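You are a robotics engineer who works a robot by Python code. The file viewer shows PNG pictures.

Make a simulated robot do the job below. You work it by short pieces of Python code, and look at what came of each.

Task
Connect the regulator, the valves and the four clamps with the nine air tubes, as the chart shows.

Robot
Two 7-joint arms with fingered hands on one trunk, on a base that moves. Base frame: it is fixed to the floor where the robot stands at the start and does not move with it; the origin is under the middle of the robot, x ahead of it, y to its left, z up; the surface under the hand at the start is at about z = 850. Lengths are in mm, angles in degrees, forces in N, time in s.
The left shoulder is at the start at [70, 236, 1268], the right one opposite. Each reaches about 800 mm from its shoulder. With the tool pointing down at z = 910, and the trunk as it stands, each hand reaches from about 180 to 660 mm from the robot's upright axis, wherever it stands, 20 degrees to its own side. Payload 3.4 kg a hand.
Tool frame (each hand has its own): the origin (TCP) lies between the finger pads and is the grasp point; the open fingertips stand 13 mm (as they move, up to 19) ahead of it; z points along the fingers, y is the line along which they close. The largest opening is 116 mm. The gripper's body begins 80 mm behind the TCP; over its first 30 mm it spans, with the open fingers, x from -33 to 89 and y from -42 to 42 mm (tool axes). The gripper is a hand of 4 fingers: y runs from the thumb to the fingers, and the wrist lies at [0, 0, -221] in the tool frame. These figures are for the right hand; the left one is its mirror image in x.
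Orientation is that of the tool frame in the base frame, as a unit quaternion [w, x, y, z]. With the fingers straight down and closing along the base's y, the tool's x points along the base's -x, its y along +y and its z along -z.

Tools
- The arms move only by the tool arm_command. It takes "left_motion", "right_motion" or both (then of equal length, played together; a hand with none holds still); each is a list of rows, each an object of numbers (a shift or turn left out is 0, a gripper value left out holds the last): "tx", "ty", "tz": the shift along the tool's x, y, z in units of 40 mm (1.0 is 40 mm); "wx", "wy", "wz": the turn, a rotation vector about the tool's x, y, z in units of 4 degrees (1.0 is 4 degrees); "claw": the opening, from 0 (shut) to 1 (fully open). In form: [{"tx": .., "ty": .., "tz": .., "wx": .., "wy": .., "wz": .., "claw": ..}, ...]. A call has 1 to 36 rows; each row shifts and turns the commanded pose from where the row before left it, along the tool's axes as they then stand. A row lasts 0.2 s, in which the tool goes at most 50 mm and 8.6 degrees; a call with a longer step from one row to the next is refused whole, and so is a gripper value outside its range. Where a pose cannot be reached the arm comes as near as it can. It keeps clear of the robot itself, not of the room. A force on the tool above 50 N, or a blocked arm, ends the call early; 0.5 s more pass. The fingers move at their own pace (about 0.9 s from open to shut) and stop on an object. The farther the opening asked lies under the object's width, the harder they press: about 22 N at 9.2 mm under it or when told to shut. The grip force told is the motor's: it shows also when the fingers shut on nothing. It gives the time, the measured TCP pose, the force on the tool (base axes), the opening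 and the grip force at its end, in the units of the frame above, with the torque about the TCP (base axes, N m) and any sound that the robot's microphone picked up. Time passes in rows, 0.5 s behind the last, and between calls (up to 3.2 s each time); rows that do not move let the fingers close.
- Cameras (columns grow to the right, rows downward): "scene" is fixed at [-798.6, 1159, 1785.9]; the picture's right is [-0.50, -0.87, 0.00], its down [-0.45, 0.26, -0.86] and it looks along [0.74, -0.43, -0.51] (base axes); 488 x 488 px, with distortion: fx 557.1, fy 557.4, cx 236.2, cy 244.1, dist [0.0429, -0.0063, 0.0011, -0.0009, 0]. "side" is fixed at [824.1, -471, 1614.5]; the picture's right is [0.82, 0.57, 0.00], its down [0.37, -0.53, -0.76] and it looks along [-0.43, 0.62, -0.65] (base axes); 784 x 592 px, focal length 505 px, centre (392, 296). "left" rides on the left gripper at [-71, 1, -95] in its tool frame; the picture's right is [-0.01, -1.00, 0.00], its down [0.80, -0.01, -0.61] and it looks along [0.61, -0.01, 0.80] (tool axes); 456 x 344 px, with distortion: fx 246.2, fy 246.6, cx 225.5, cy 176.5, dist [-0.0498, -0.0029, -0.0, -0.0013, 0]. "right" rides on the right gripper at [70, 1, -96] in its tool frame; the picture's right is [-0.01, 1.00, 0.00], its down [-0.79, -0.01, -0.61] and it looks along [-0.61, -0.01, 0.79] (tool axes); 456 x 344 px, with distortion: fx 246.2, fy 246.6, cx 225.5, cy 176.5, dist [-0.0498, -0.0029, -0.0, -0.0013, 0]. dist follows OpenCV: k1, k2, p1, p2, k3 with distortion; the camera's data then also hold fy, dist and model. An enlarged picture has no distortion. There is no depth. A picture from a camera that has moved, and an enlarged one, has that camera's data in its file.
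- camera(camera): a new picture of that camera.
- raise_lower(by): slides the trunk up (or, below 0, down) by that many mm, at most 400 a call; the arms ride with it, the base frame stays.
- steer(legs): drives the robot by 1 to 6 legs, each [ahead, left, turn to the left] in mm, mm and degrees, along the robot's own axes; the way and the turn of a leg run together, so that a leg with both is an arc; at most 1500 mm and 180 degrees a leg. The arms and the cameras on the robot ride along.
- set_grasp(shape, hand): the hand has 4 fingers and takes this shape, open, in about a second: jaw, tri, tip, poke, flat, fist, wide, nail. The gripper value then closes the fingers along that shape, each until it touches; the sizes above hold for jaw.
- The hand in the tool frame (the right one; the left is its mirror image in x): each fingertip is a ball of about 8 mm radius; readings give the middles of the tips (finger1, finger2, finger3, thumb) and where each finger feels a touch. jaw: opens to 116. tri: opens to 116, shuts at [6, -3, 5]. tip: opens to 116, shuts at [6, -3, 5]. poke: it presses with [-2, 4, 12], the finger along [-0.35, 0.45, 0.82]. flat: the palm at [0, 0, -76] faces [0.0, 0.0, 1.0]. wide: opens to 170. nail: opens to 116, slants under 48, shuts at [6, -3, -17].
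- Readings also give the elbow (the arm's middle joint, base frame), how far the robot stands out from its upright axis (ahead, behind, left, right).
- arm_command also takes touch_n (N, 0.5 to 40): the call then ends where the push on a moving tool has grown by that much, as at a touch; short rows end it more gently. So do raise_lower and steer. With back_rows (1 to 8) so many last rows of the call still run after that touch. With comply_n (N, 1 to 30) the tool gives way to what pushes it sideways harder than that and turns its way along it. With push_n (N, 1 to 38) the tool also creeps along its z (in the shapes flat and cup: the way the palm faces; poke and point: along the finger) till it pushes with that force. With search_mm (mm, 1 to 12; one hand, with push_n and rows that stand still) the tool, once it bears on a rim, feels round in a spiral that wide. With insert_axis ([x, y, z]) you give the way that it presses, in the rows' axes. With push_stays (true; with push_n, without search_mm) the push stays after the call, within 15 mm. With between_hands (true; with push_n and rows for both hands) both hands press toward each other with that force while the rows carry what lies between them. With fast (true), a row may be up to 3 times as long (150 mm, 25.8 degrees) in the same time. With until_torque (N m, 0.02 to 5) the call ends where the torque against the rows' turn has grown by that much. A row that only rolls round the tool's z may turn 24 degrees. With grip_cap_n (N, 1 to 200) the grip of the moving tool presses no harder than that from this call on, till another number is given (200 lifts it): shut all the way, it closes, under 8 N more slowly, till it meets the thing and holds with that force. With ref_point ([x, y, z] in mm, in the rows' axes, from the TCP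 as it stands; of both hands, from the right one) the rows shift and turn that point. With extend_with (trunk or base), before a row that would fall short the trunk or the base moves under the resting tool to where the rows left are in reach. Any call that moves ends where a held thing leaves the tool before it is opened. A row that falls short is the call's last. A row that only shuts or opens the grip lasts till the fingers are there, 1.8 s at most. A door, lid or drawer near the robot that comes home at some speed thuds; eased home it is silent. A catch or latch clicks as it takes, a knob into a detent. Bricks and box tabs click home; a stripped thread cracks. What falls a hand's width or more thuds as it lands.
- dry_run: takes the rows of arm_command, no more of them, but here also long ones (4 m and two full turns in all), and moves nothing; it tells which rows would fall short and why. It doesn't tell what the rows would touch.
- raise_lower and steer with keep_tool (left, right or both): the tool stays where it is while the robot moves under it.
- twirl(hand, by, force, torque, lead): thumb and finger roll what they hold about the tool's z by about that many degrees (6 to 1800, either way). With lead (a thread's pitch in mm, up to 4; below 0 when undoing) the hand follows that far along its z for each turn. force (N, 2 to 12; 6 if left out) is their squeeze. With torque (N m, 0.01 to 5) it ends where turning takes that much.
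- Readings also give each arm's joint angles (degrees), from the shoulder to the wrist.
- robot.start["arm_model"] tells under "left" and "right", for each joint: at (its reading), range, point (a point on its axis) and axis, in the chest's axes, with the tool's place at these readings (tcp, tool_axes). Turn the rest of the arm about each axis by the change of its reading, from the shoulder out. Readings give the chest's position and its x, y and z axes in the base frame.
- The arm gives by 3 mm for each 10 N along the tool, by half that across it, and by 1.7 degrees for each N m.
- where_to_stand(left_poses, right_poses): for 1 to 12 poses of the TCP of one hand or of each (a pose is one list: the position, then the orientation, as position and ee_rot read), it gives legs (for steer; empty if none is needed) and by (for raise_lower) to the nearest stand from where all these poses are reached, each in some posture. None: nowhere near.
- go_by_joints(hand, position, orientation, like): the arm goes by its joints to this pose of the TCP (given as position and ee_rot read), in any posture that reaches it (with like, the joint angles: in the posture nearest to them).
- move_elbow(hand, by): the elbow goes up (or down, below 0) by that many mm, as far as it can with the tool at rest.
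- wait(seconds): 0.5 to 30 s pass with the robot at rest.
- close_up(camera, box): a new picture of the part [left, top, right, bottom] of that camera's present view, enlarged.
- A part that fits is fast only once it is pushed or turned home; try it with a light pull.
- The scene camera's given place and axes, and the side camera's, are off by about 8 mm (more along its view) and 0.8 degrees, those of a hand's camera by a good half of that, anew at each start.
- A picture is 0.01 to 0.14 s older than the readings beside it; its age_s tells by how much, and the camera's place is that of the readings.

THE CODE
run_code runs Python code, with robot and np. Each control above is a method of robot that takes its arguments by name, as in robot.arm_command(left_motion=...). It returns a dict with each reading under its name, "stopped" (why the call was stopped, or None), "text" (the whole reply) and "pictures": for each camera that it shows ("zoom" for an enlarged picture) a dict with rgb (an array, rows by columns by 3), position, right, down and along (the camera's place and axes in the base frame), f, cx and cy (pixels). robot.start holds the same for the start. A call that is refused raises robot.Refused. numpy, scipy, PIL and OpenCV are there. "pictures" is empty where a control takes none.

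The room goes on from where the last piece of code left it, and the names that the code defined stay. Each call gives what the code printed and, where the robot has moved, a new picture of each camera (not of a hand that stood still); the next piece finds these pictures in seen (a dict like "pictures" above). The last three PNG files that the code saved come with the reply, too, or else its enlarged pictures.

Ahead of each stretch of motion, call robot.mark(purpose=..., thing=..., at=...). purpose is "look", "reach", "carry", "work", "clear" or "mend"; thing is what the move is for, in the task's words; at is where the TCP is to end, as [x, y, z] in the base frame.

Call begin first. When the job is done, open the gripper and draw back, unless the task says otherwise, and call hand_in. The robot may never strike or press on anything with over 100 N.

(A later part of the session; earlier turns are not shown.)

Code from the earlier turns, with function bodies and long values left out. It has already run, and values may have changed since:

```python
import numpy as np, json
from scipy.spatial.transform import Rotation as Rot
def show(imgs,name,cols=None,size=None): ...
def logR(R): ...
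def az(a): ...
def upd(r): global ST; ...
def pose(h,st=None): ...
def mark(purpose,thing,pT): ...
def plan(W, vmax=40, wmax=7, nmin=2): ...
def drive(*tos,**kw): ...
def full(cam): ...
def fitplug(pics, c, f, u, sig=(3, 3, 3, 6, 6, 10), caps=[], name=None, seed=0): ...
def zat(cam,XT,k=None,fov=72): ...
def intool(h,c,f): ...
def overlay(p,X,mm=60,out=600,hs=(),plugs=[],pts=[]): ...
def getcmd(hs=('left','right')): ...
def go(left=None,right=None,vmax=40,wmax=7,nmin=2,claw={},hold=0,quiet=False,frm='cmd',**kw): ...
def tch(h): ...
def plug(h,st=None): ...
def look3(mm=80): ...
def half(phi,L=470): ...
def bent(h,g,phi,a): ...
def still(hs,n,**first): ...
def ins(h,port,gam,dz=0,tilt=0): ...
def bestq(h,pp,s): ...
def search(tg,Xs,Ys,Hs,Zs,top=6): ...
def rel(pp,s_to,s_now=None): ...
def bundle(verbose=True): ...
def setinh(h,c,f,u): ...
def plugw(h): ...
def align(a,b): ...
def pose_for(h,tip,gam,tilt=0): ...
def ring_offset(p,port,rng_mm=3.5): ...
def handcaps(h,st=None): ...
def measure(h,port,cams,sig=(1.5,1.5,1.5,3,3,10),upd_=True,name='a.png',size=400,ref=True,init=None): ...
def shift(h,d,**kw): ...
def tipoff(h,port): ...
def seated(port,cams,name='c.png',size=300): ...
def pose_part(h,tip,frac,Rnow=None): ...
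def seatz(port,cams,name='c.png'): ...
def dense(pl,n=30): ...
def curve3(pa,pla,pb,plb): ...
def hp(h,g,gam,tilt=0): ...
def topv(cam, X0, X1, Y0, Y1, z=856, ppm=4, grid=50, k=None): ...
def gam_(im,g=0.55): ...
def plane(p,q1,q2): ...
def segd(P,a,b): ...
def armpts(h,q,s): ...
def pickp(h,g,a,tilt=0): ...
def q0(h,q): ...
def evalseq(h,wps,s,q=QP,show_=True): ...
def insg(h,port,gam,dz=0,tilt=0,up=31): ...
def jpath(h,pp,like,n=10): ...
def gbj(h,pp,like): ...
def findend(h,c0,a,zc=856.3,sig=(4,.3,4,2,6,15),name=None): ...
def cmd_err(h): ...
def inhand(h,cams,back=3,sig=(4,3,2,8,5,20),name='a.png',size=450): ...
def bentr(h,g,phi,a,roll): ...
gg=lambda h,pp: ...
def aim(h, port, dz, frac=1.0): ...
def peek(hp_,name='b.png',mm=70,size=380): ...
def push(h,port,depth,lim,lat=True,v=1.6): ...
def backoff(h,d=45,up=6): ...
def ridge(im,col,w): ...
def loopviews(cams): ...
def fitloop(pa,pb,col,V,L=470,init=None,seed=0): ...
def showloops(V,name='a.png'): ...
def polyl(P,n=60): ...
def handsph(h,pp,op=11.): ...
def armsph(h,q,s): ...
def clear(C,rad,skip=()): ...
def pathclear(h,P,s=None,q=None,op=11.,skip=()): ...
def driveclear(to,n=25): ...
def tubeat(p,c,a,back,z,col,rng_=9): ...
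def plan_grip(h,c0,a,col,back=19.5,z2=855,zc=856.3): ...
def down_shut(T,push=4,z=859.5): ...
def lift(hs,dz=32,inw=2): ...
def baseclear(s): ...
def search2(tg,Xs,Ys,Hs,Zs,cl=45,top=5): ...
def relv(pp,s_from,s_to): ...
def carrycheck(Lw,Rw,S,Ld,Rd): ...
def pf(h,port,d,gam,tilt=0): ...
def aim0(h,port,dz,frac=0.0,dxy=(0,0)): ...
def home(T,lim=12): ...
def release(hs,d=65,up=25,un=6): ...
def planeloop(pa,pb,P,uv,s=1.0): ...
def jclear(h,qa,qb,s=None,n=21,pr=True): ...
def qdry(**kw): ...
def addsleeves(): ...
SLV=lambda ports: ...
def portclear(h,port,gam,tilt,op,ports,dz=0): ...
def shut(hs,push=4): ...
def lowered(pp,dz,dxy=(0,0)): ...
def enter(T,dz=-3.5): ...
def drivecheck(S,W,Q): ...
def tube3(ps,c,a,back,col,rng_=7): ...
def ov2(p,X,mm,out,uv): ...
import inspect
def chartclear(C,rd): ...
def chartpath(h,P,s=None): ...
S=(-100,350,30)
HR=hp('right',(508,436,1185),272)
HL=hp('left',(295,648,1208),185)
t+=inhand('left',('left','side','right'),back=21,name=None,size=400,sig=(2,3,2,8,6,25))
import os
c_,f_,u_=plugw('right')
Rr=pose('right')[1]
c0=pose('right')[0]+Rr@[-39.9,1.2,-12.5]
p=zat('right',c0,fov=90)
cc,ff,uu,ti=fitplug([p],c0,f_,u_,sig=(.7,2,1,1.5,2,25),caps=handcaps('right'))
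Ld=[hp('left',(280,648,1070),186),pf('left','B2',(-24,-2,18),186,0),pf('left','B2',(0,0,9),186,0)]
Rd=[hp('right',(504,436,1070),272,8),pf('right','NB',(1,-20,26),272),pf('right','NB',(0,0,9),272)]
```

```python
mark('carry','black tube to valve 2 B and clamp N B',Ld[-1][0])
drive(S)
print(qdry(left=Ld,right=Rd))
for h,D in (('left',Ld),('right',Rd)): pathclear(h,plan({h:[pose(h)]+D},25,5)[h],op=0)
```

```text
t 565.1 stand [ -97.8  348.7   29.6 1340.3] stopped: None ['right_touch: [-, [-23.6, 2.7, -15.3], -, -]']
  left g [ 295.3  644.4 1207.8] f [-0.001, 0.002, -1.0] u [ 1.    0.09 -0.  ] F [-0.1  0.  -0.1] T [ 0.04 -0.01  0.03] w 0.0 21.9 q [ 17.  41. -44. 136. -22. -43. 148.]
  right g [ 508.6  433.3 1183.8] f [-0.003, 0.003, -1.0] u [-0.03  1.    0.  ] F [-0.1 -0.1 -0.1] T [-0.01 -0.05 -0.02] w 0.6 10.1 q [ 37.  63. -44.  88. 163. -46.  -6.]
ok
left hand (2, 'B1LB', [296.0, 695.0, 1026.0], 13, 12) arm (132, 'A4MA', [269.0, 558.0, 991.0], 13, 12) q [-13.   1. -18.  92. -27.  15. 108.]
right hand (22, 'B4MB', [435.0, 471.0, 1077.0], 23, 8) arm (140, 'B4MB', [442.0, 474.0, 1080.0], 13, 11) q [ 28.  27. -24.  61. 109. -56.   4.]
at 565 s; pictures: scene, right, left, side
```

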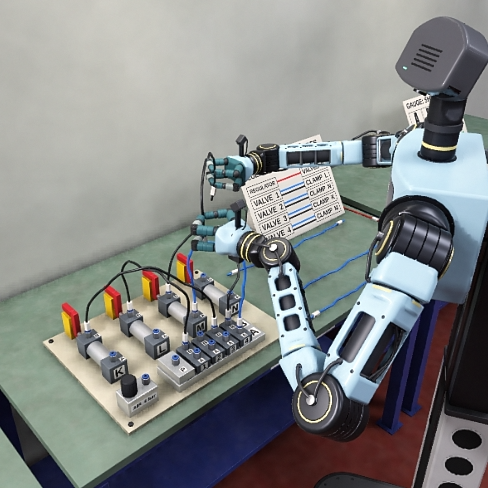

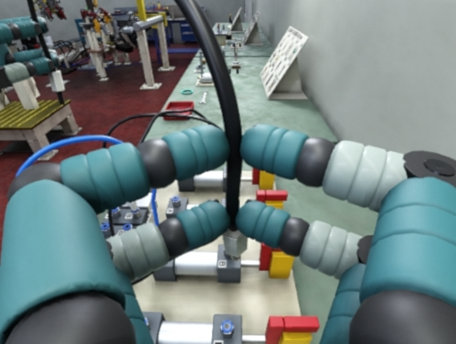

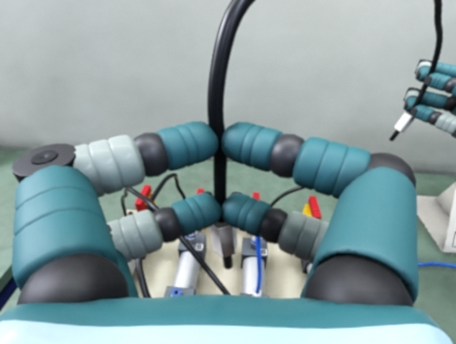

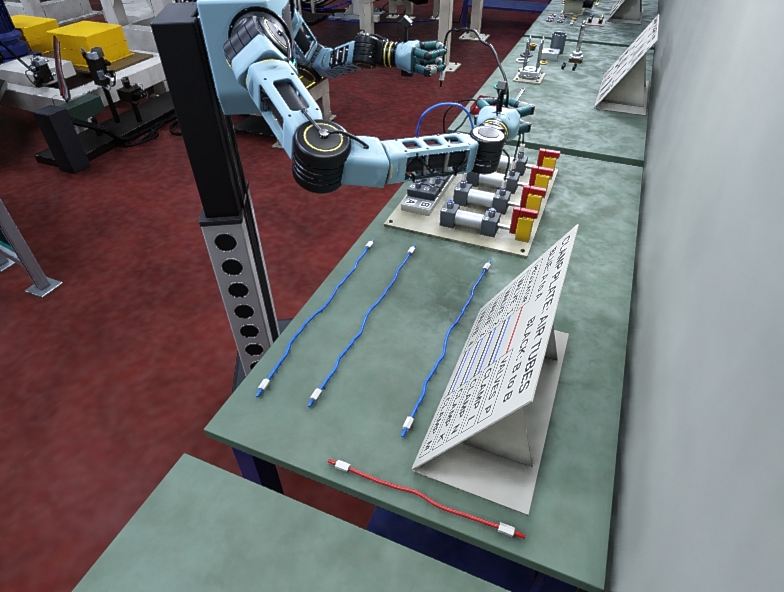

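```python
r=go(left=Ld,right=Rd,vmax=24,wmax=5)
full('side'); full('scene')
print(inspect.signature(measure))
measure('left','B2',('left','side','scene'),name='a.png')
measure('right','NB',('right','side','scene'),name='b.png')
```

```text
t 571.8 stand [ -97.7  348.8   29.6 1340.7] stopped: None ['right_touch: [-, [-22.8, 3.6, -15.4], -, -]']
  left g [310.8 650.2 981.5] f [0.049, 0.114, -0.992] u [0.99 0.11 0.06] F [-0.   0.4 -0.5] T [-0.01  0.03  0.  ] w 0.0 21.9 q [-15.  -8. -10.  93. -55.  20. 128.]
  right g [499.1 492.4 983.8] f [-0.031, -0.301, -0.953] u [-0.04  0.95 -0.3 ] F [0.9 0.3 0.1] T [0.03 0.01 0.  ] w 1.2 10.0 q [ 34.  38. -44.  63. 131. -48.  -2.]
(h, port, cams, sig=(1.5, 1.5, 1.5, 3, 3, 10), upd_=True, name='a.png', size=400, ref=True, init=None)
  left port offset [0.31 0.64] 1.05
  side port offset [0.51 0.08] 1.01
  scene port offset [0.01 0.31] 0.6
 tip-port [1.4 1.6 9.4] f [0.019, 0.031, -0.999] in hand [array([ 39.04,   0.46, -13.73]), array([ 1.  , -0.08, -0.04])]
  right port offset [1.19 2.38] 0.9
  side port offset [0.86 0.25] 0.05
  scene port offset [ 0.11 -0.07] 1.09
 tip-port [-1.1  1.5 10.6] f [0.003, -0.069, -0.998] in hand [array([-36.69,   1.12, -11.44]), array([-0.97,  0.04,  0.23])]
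at 575 s; pictures: scene, right, left, side, a.png, b.png
```

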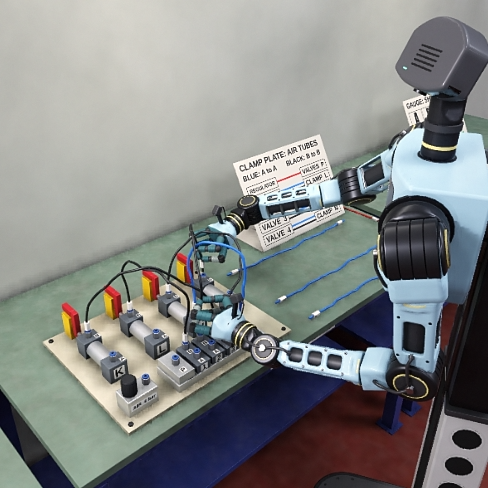

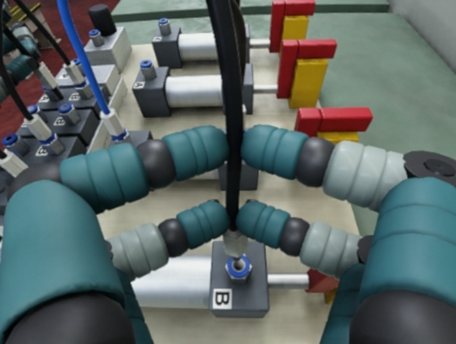

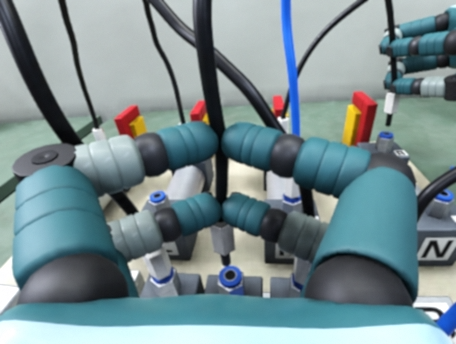

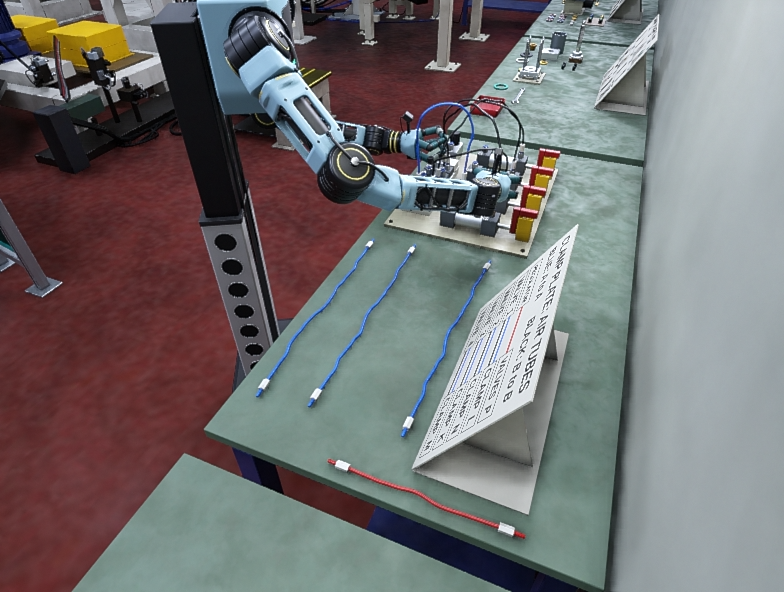

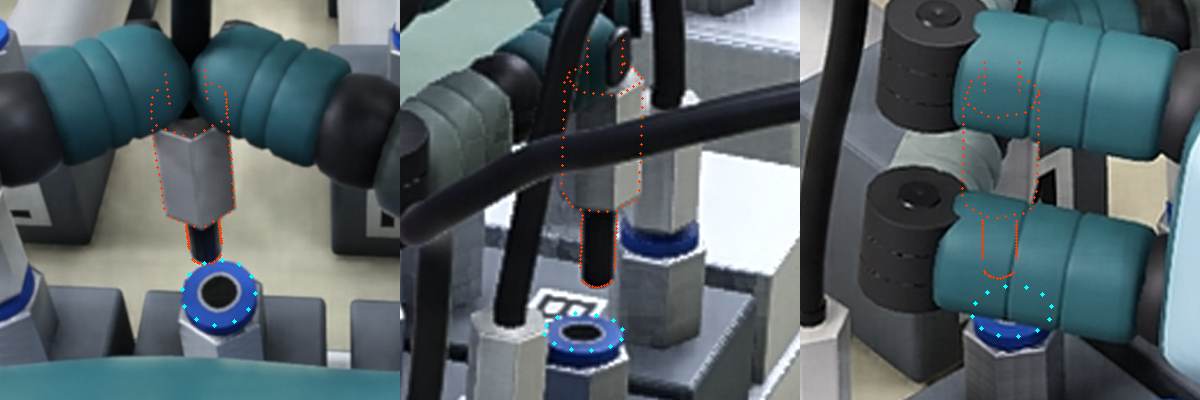

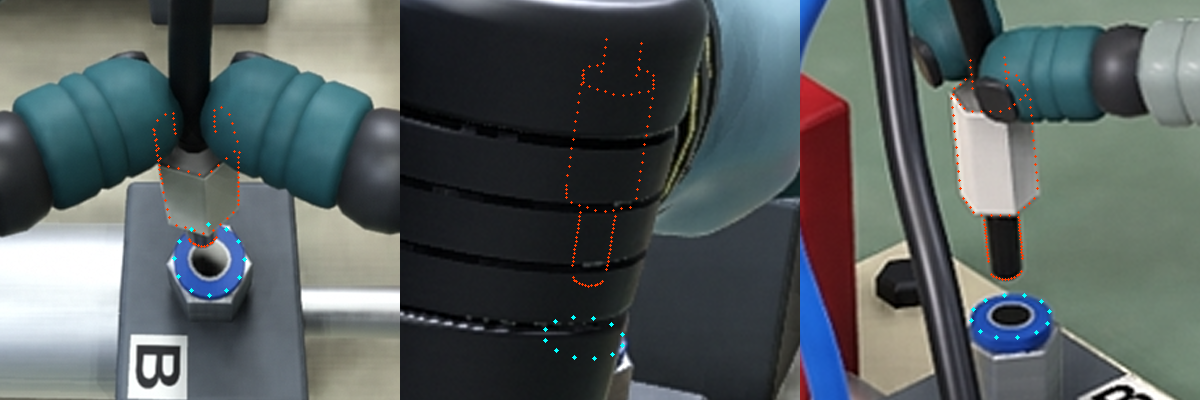

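```python
measure('right','NB',('right','scene','left'),name='b.png')
print(cmd_err('left'),cmd_err('right'),tipoff('left','B2'),tipoff('right','NB'))
```

```text
right port offset [1.13 2.41] 0.91
  scene port offset [ 0.11 -0.06] 1.09
  left port offset [0.04 0.78] 1.09
 tip-port [-1.2  1.7 10.6] f [-0.001, -0.066, -0.998] in hand [array([-36.67,   1.07, -11.39]), array([-0.97,  0.04,  0.24])]
[ 1.   -0.45 -0.08] [ 0.13 -0.51  0.6 ] [1.4 1.6 9.4] [-1.2  1.7 10.6]
at 582 s; pictures: scene, side, b.png
```

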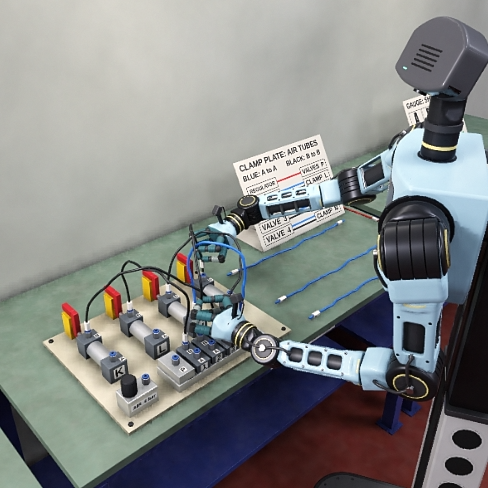

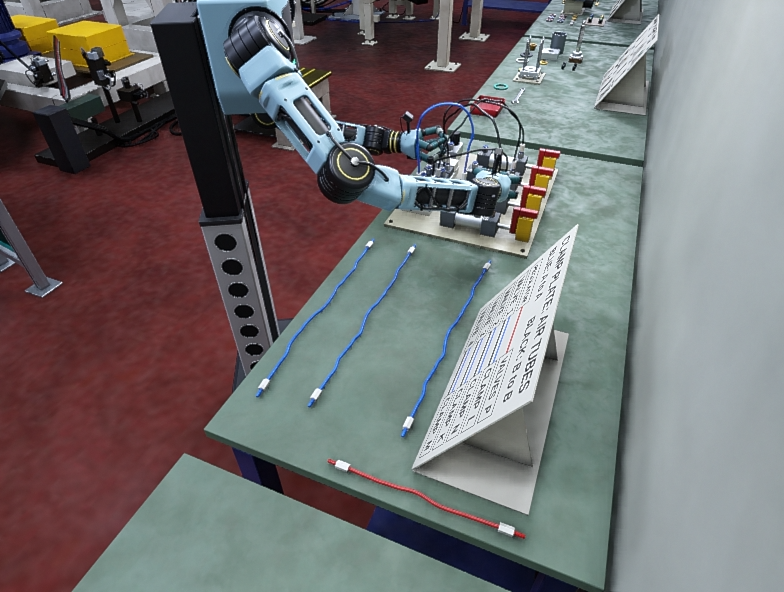

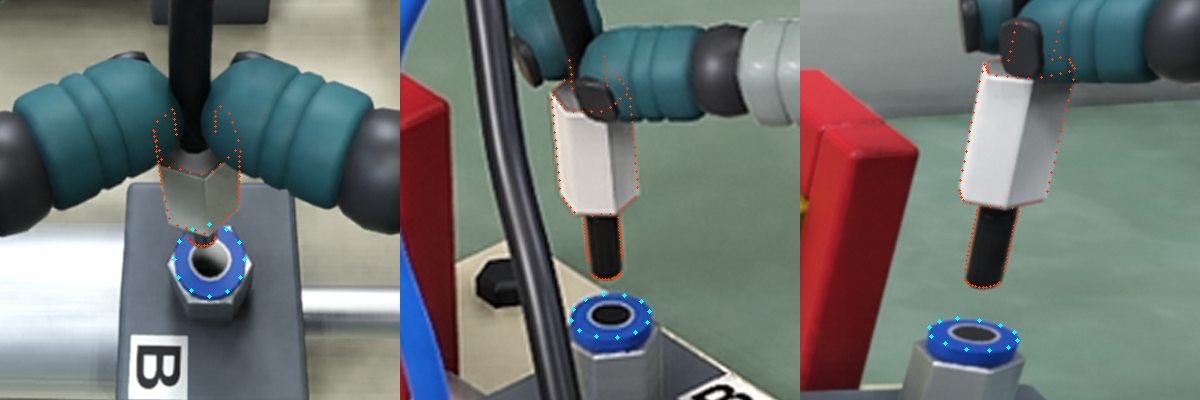

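```python
mark('work','push the black tube into valve 2 B and clamp N B',pose('left')[0]+[0,0,-27])
enter({'left':'B2','right':'NB'})
full('side');full('scene')
peek([('left','B2',('left','side')),('right','NB',('right','left','scene'))],size=360)
```

```text
t 584.7 stand [ -97.7  348.8   29.6 1341. ] stopped: None ['right_touch: [-, [-24.3, 4.8, -15.0], -, -]']
  left g [309.5 646.7 968.2] f [0.049, 0.116, -0.992] u [0.99 0.1  0.06] F [-0.5  0.4  0.9] T [-0.01  0.03  0.  ] w 0.0 10.0 q [-15.  -8. -10.  90. -51.  22. 123.]
  right g [500.2 490.7 970.5] f [-0.031, -0.301, -0.953] u [-0.04  0.95 -0.3 ] F [0.6 0.5 2.1] T [-0.01  0.01  0.06] w 1.2 9.7 q [ 33.  35. -43.  59. 131. -49.  -5.]
{'left': array([ 0.1, -1.8, -3.9]), 'right': array([-0.2, -0. , -2.7])}
at 585 s; pictures: scene, right, left, side, b.png
```

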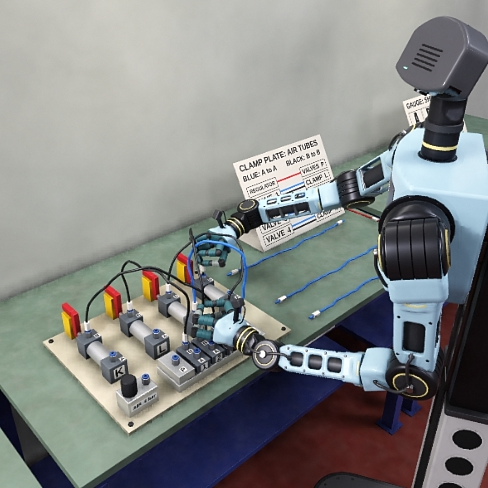

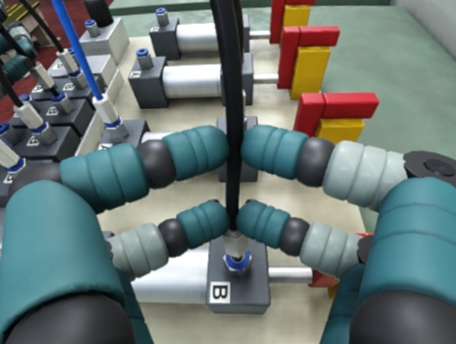

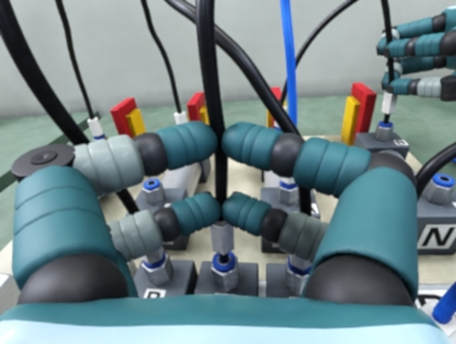

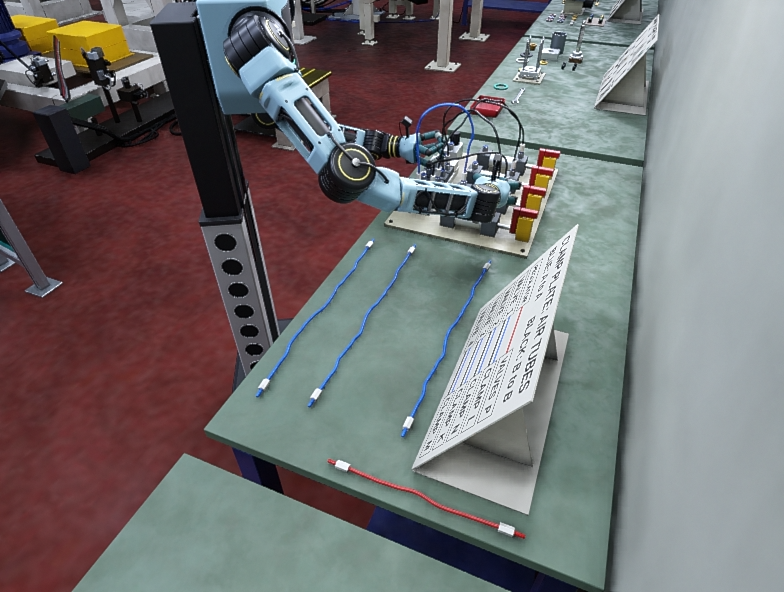

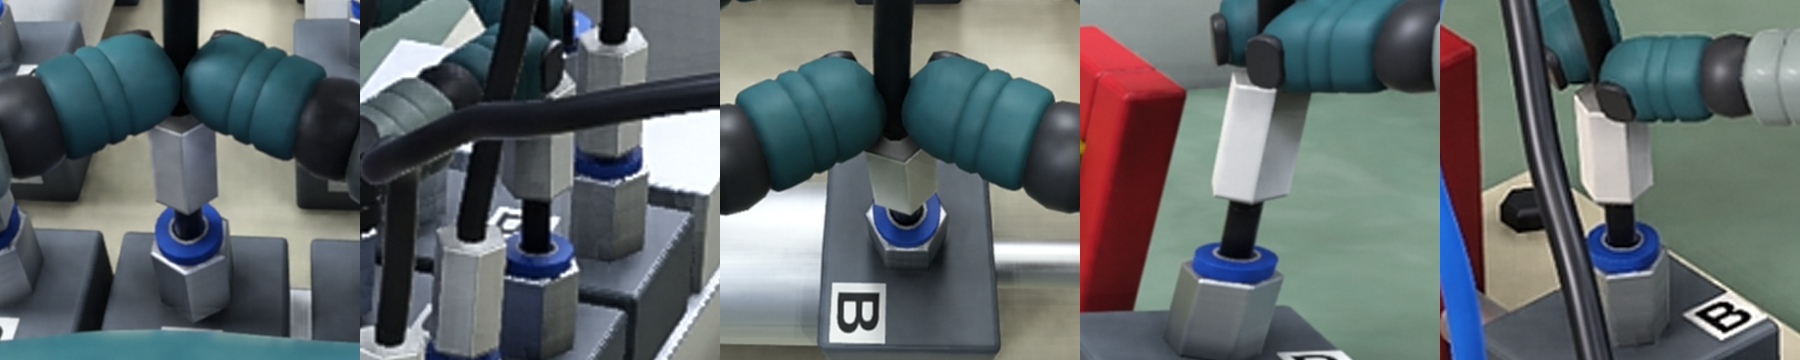

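```python
C=getcmd(['left','right'])
r=go(left=[(C['left'][0]+[0,1.0,-3],C['left'][1]),(C['left'][0]+[0,1.0,-14.5],C['left'][1])],right=[(C['right'][0]+[0,-1.2,-3],C['right'][1]),(C['right'][0]+[0,-1.5,-15],C['right'][1])],vmax=1.5,touch_n=15)
print(r['text'][-400:])
full('side');full('scene')
peek([('left','B2',('left','side')),('right','NB',('right','left','scene'))],size=360)
```

```text
t 588.0 stand [ -97.7  348.8   29.6 1341.7] stopped: None ['left_touch: [-, [23.3, 2.7, -14.9], [22.6, -3.4, -15.2], -]', 'right_touch: [-, [-23.7, 5.2, -15.1], [-22.8, -3.1, -15.9], -]', 'heard: snap, snap']
  left g [310.6 649.9 957.5] f [0.049, 0.116, -0.992] u [0.99 0.11 0.06] F [-0.2 -0.3  8.5] T [0.   0.14 0.02] w 0.0 18.8 q [-14.  -8.  -9.  86. -47.  24. 119.]
  right g [499.3 488.9 958.2] f [-0.028, -0.302, -0.953] u [-0.04  0.95 -0.3 ] F [ 0.6 -0.   7.5] T [-0.22 -0.02 -0.01] w 1.3 21.8 q [ 34.  33. -42.  55. 131. -51.  -8.]
eft joints allow a turn about the tool's z of: [10.0, -130.0]
right joints allow a turn about the tool's z of: [190.0, -170.0]
trunk travel left (down, up): [-847.0, 93.0]
robot x, y, heading: [-173.2, 318.1, 42.5]
stands out: [645.0, 263.0, 295.0, 445.0]
chest position: [-174.8, 319.0, 1341.7]
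chest axes: [[0.7336, 0.6795, 0.0], [-0.6795, 0.7336, 0.0008], [0.0005, -0.0006, 1.0]]
heard: snap, snap
at 588 s; pictures: scene, right, left, side, b.png
```

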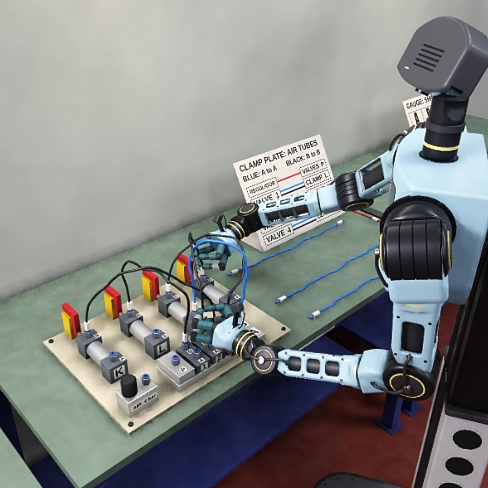

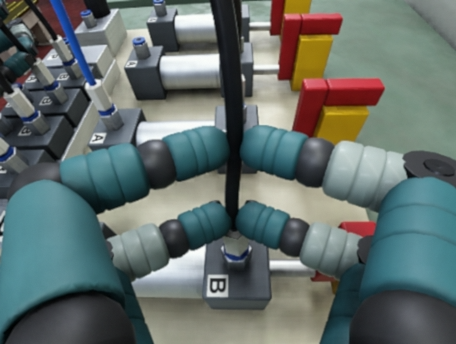

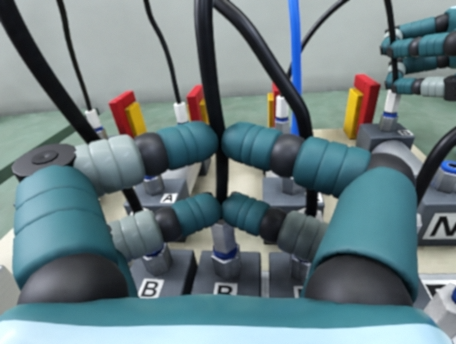

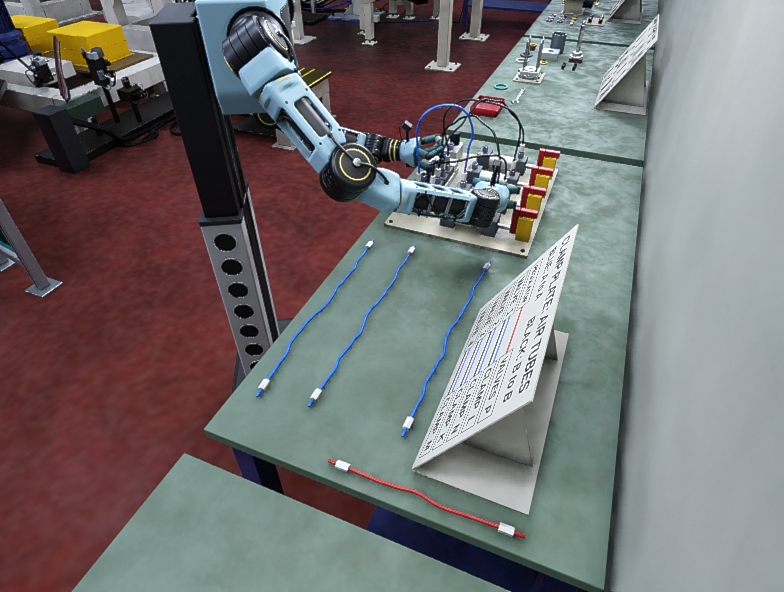

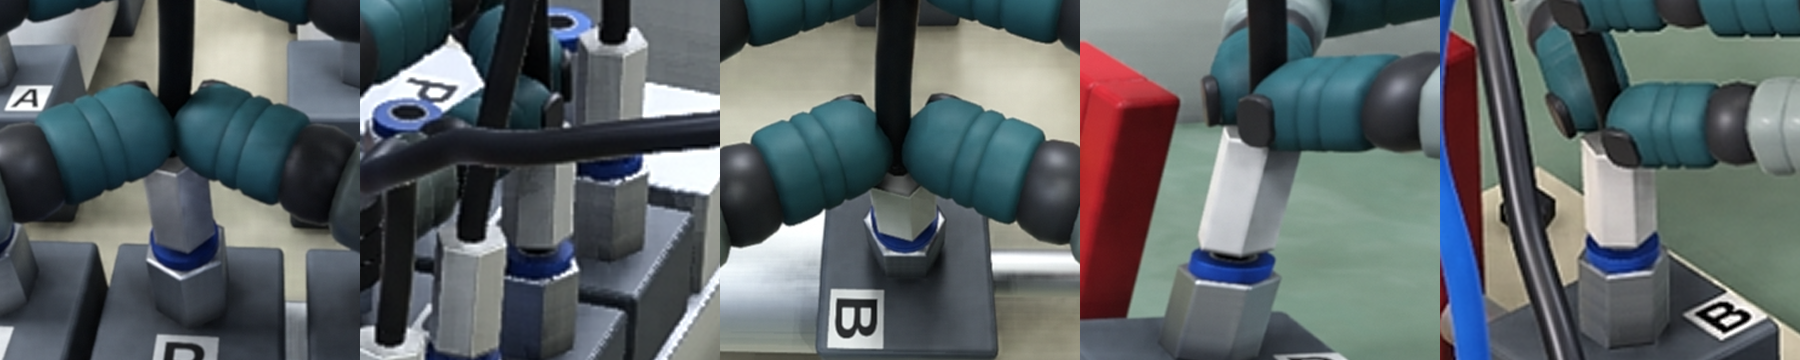

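```python
home({'left':5.0,'right':5.0})
full('side');full('scene')
show([topv('side',180,780,-310,400,856,1.6,50)],'a.png')
```

```text
t 589.8 stand [ -97.7  348.8   29.6 1340.8] stopped: None ['left_touch: [-, [22.4, 4.3, -15.2], [24.0, -2.8, -15.0], -]', 'right_touch: [-, [-23.2, 5.8, -14.3], [-23.0, -4.3, -16.4], -]']
  left g [308.7 649.1 953.3] f [0.054, 0.12, -0.991] u [0.99 0.1  0.07] F [ 0.4  0.8 15.4] T [0.05 0.16 0.  ] w 0.0 7.4 q [-13.  -9.  -9.  85. -47.  24. 118.]
  right g [499.9 488.1 956.9] f [-0.023, -0.303, -0.953] u [-0.04  0.95 -0.3 ] F [ 0.6  0.1 15.4] T [-0.31 -0.08  0.04] w 1.4 21.5 q [ 34.  33. -42.  54. 131. -51.  -8.]
at 590 s; pictures: scene, side, a.png
```

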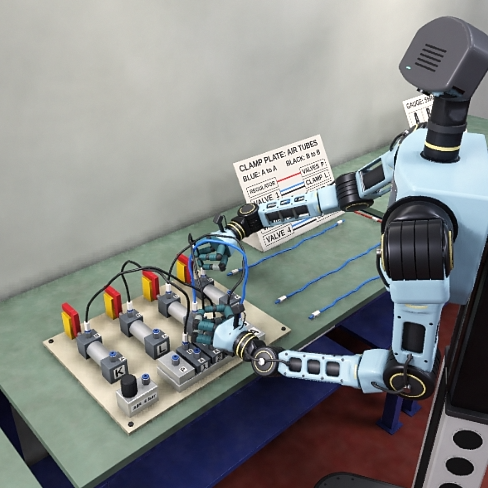

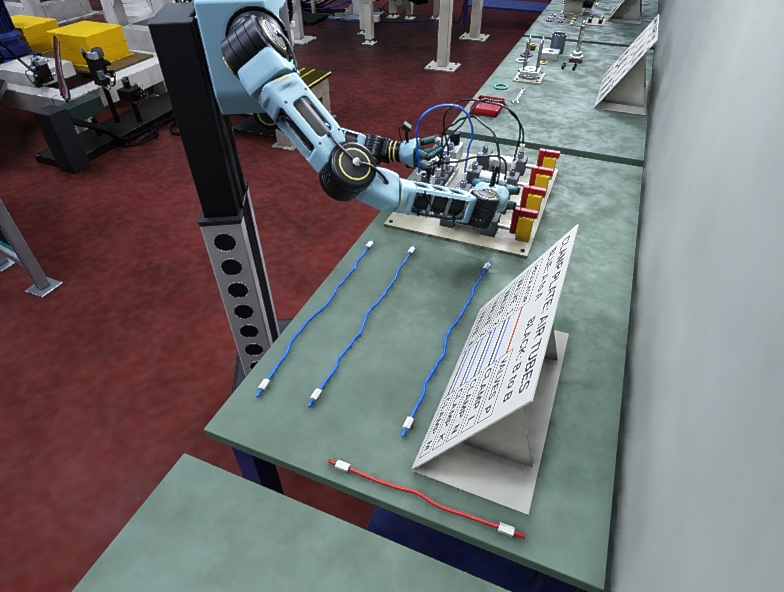

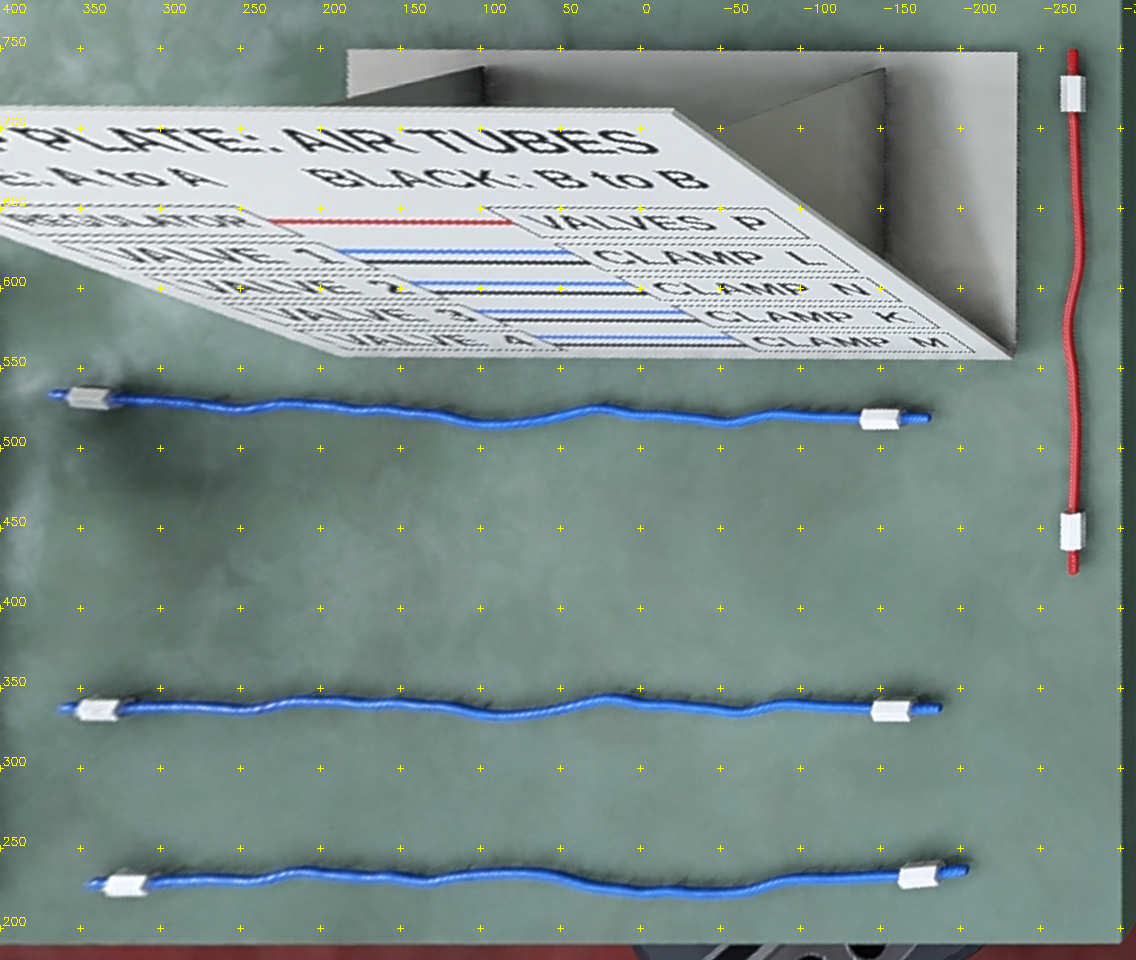

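```python
print(cmd_err('left'),cmd_err('right'))
PK=(-70,110,0)
preL=pickp('left',(337,318.5,888),90); preR=pickp('right',(336,-137.5,888),-90)
print(gg('left',rel(preL,PK)),gg('right',rel(preR,PK)))
CL=getcmd(['left'])['left']; CR=getcmd(['right'])['right']
CL=(CL[0]+[0,0,7],CL[1]); CR=(CR[0]+[0,0,6],CR[1])
TL=pickp('left',(290,330,985),90); TR=pickp('right',(336,-125,960),-90)
def slerpp(a,b,t,g=None,h=None):
    R=Rot.from_rotvec(logR(b[1]@a[1].T)*t).as_matrix()@a[1]
    if g is None: return a[0]*(1-t)+b[0]*t,R
    return np.array(g,float)-gg(h,(np.zeros(3),R)),R
L1=(CL[0]-az(6)*35+[0,0,6],CL[1]); L2=slerpp(CL,rel(TL,PK),.15,(215,650,985),'left')
R1=(CR[0]+[0,-35,8],CR[1]); R2=slerpp(CR,rel(TR,PK),.15,(485,405,985),'right')
Lw=[L1,L2,rel(TL,PK)]; Rw=[R1,R2,rel(TR,PK)]
print(gg('left',Lw[-1]),gg('right',Rw[-1]))
print(qdry(left=Lw+[rel(preL,PK)],right=Rw+[rel(preR,PK)]))
Q={}
for h,W,C0 in (('left',Lw,CL),('right',Rw,CR)):
    P=plan({h:[C0]+W},25,5)[h]; Q[h]=pathclear(h,P,op=11)
drivecheck(PK,{'left':Lw[-1],'right':Rw[-1]},Q)
```

```text
[ 1.47  0.68 -4.01] [ 1.08  1.09 -6.43]
[153.23 731.03 888.  ] [377.52 334.   888.  ]
[106.68 717.82 985.  ] [371.35 344.87 960.  ]
ok
left hand (1, 'B3KB', [313.0, 607.0, 948.0], 20, 0) arm (133, 'A4MA', [271.0, 561.0, 963.0], 13, 0) q [ 37.  56. -62. 122.  58. -89.  59.]
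right hand (53, 'B4MB', [463.0, 484.0, 1084.0], 46, 0) arm (109, 'B4MB', [414.0, 469.0, 1068.0], 13, 19) q [ 40.  52. -63. 109.  58. -86.  52.]
 drive left (-10, 'A4MA', [268.0, 554.0, 1024.0], 15, 0.4) [[116.0, 701.0], [159.0, 643.0], [196.0, 582.0], [228.0, 517.0], [255.0, 450.0], [275.0, 381.0], [290.0, 311.0]]
 drive right (55, 'B4MB', [369.0, 486.0, 1043.0], 46, 0.0) [[362.0, 361.0], [375.0, 284.0], [380.0, 205.0], [379.0, 126.0], [372.0, 48.0], [357.0, -30.0], [336.0, -106.0]]
 base 146
at 590 s; pictures: scene, side
```

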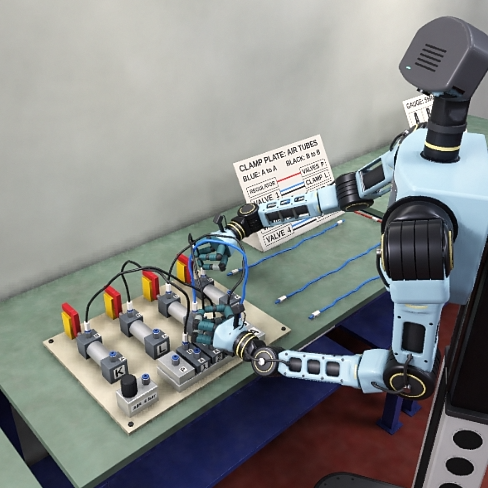

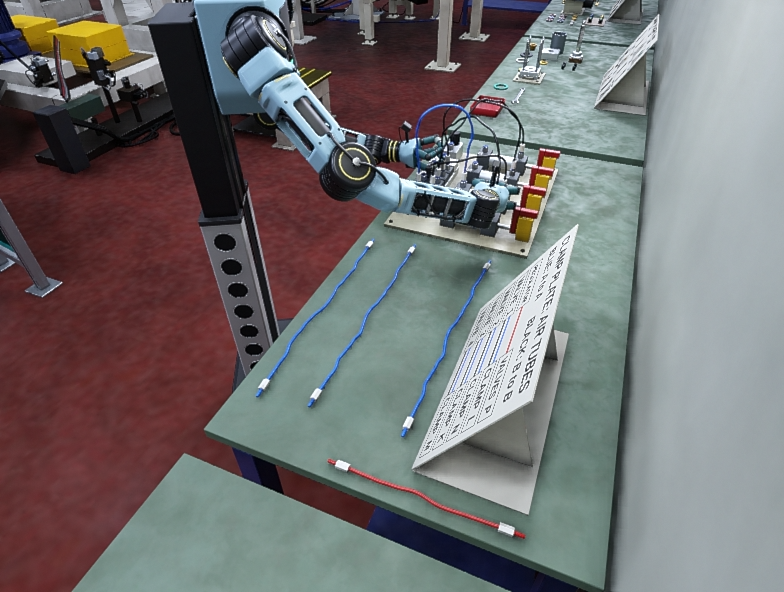

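```python
PK=(-140,100,0)
preL=pickp('left',(228,302.5,888),90); preR=pickp('right',(232,-154.5,888),-86)
TL=pickp('left',(205,305,975),90); TR=pickp('right',(232,-150,950),-86)
L2=slerpp(CL,rel(TL,PK),.15,(215,650,985),'left'); R2=slerpp(CR,rel(TR,PK),.15,(480,400,985),'right')
Lw=[L1,L2,rel(TL,PK)]; Rw=[R1,R2,rel(TR,PK)]
print(gg('left',Lw[-1]),gg('right',Rw[-1]))
print(qdry(left=Lw+[rel(preL,PK)],right=Rw+[rel(preR,PK)]))
Q={}
for h,W,C0 in (('left',Lw,CL),('right',Rw,CR)):
    P=plan({h:[C0]+W},25,5)[h]; Q[h]=pathclear(h,P,op=11); print([clear(*handsph(h,p,11))[0] for p in P])
drivecheck(PK,{'left':Lw[-1],'right':Rw[-1]},Q)
```

```text
[101.05 697.37 975.  ] [349.19 315.04 950.  ]
ok
left hand (1, 'B3KB', [313.0, 607.0, 948.0], 20, 0) arm (133, 'A4MA', [271.0, 561.0, 963.0], 13, 0) q [ 35.  55. -63. 124.  55. -89.  62.]
[1, 9, 9, 26, 45, 61, 72, 81, 90, 97, 103, 108, 112, 115, 117, 118, 119, 120, 119, 119, 118, 116, 114, 113, 112, 111]
right hand (53, 'B4MB', [463.0, 484.0, 1084.0], 46, 0) arm (134, 'B4MB', [407.0, 470.0, 1065.0], 13, 20) q [ 31.  57. -59. 116.  55. -84.  48.]
[53, 56, 56, 60, 66, 72, 77, 81, 87, 92, 95, 98, 98, 97, 96, 96, 95, 95, 96, 97, 97]
 drive left (24, 'A4MA', [269.0, 557.0, 1002.0], 14, 0.37) [[110.0, 681.0], [140.0, 619.0], [165.0, 555.0], [183.0, 490.0], [196.0, 422.0], [204.0, 354.0], [205.0, 286.0]]
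 drive right (97, 'B4MB', [363.0, 490.0, 1039.0], 46, 0.0) [[339.0, 331.0], [338.0, 251.0], [330.0, 171.0], [315.0, 93.0], [293.0, 16.0], [265.0, -59.0], [231.0, -131.0]]
 base 185
at 590 s; pictures: scene, side
```

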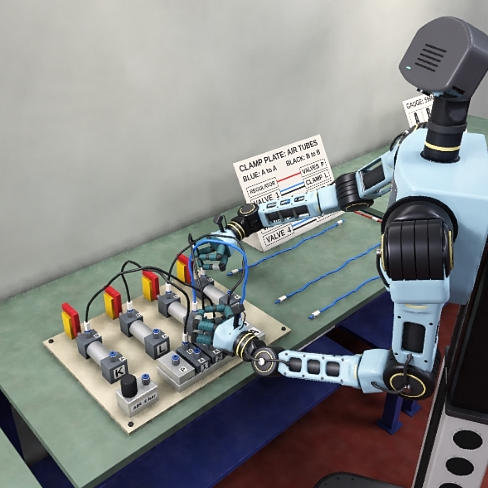

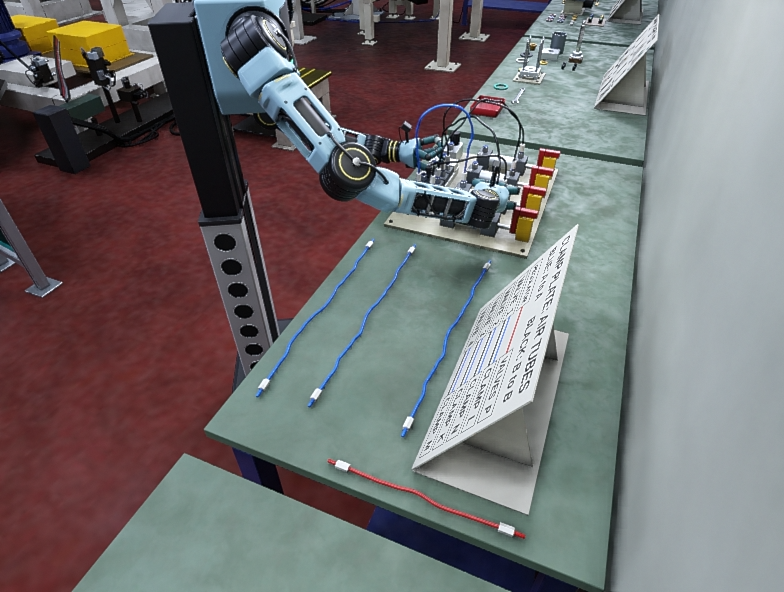

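```python
mark('clear','black tube in valve 2 B and clamp N B',Lw[-1][0])
go(left=[CL],right=[CR],vmax=4,quiet=True)
upd(robot.arm_command(left_motion=[{'tx':0.0,'claw':0.15}],right_motion=[{'tx':0.0,'claw':0.2}]))
r=go(left=Lw,right=Rw,vmax=34,wmax=7)
full('side');full('scene')
t=seatz('B2',('side','scene'))+seatz('NB',('side','scene'))
show(t,'a.png')
```

```text
t 596.9 stand [ -97.7  348.8   29.6 1340. ] stopped: None []
  left g [100.5 695.7 974.2] f [-0.495, 0.869, -0.002] u [-0. -0. -1.] F [ 0.4  0.3 -0.6] T [ 0.01 -0.    0.03] w 17.5 0.3 q [ 42.  55. -71. 124.  57. -87.  65.]
  right g [347.9 315.5 950.4] f [0.556, -0.831, -0.0] u [ 0.  0. -1.] F [-0.3  0.1  0.3] T [ 0.01 -0.02  0.  ] w 23.3 0.1 q [ 39.  61. -68. 118.  58. -80.  51.]
B2 seated centre [-1.8  0.1 13.1] [-0.04 -0.05 -1.  ]
NB seated centre [ 0.3 -0.4 12.3] [ 0.01 -0.01 -1.  ]
at 597 s; pictures: scene, right, left, side, a.png
```

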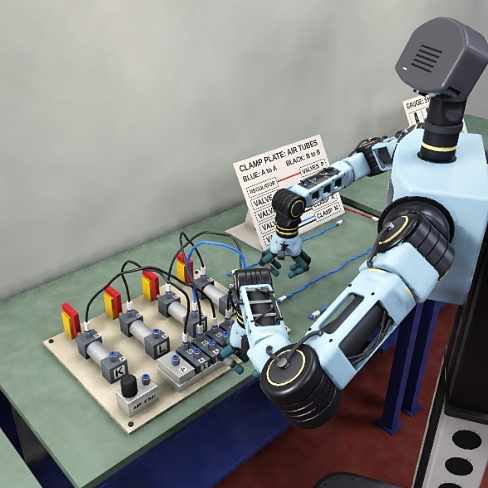

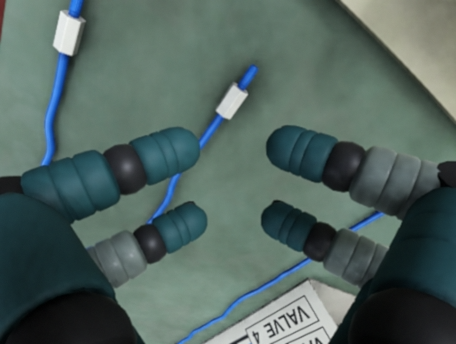

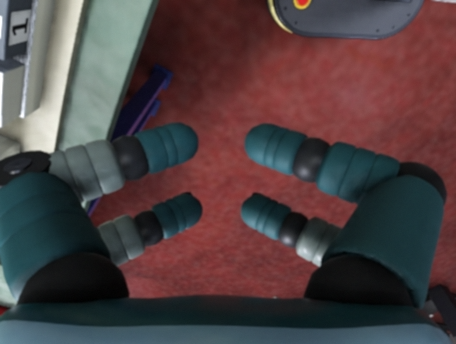

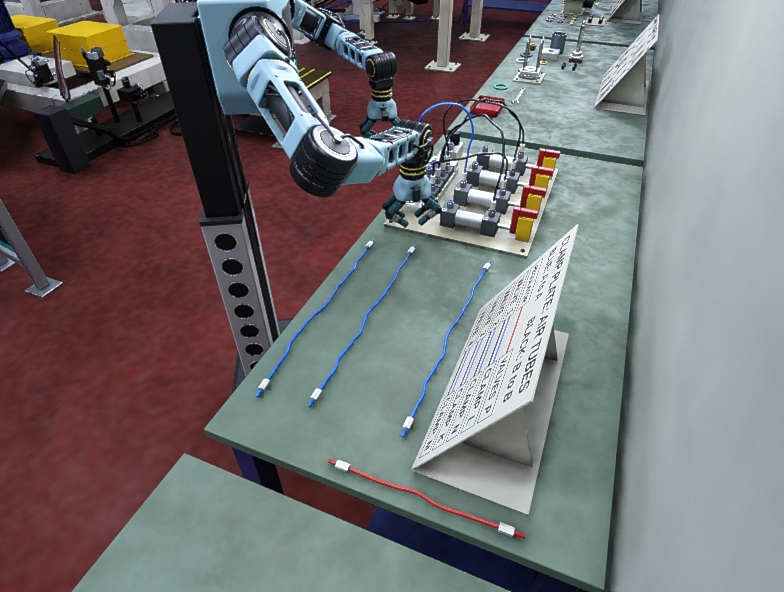

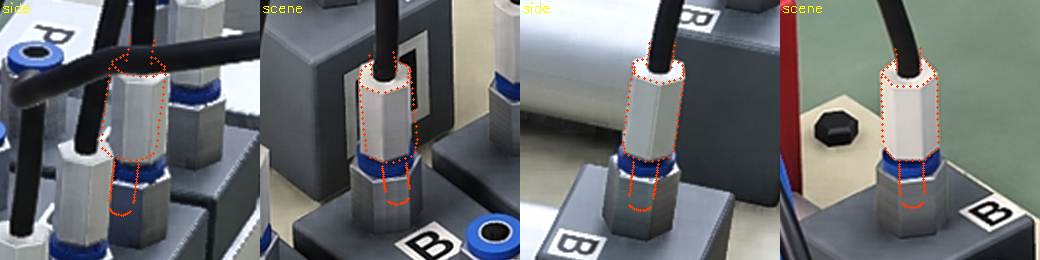

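```python
mark('reach','blue tube for valve 1 A and clamp L A',preL[0])
drive(PK)
r=go(left=[preL],right=[preR],vmax=30,claw={'left':0.2})
gL,aL,t1=plan_grip('left',(227,322),90,'blue',z2=853.5)
gR,aR,t2=plan_grip('right',(233,-174),-86,'blue',z2=853.5)
show([t1,t2],'a.png')
```

```text
t 599.6 stand [-142.1  101.6    0.8 1339.2] stopped: None []
  left g [204.3 307.6 973.4] f [-0.01, 1.0, -0.001] u [-0. -0. -1.] F [ 0.5 -0.9 -0.6] T [-0.03  0.04  0.02] w 17.5 0.0 q [ 42.  55. -71. 124.  57. -87.  65.]
  right g [ 235.1 -146.9  951. ] f [0.083, -0.997, -0.002] u [-0.  0. -1.] F [-0.1  0.3 -0.9] T [-0.02  0.02  0.  ] w 23.3 0.1 q [ 39.  61. -68. 118.  58. -80.  51.]
t 601.6 stand [-142.1  101.6    0.8 1341. ] stopped: None []
  left g [227.  301.9 889.4] f [0.002, 1.0, 0.001] u [ 0.  0. -1.] F [ 0.7  0.5 -0.1] T [-0.02 -0.05  0.01] w 23.3 0.1 q [ 38.  47. -74. 107.  49. -77.  59.]
  right g [ 232.3 -154.3  888. ] f [0.073, -0.997, -0.004] u [ 0.  0. -1.] F [ 0.3 -0.5 -0.1] T [ 0.01  0.02 -0.02] w 23.3 0.1 q [ 34.  57. -71. 109.  53. -72.  49.]
left sleeve [229.1 314.8 856.3] az 90.3 fz 0.02
  grip [229.2 295.3 856.3] [228.6 257.3 853.5] az 89.1 0.97
right sleeve [ 236.8 -178.7  856.4] az -85.3 fz 0.03
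  grip [ 235.2 -159.3  856.4] [ 232.4 -121.4  853.5] az 274.2 0.96
at 602 s; pictures: scene, right, left, side, a.png
```

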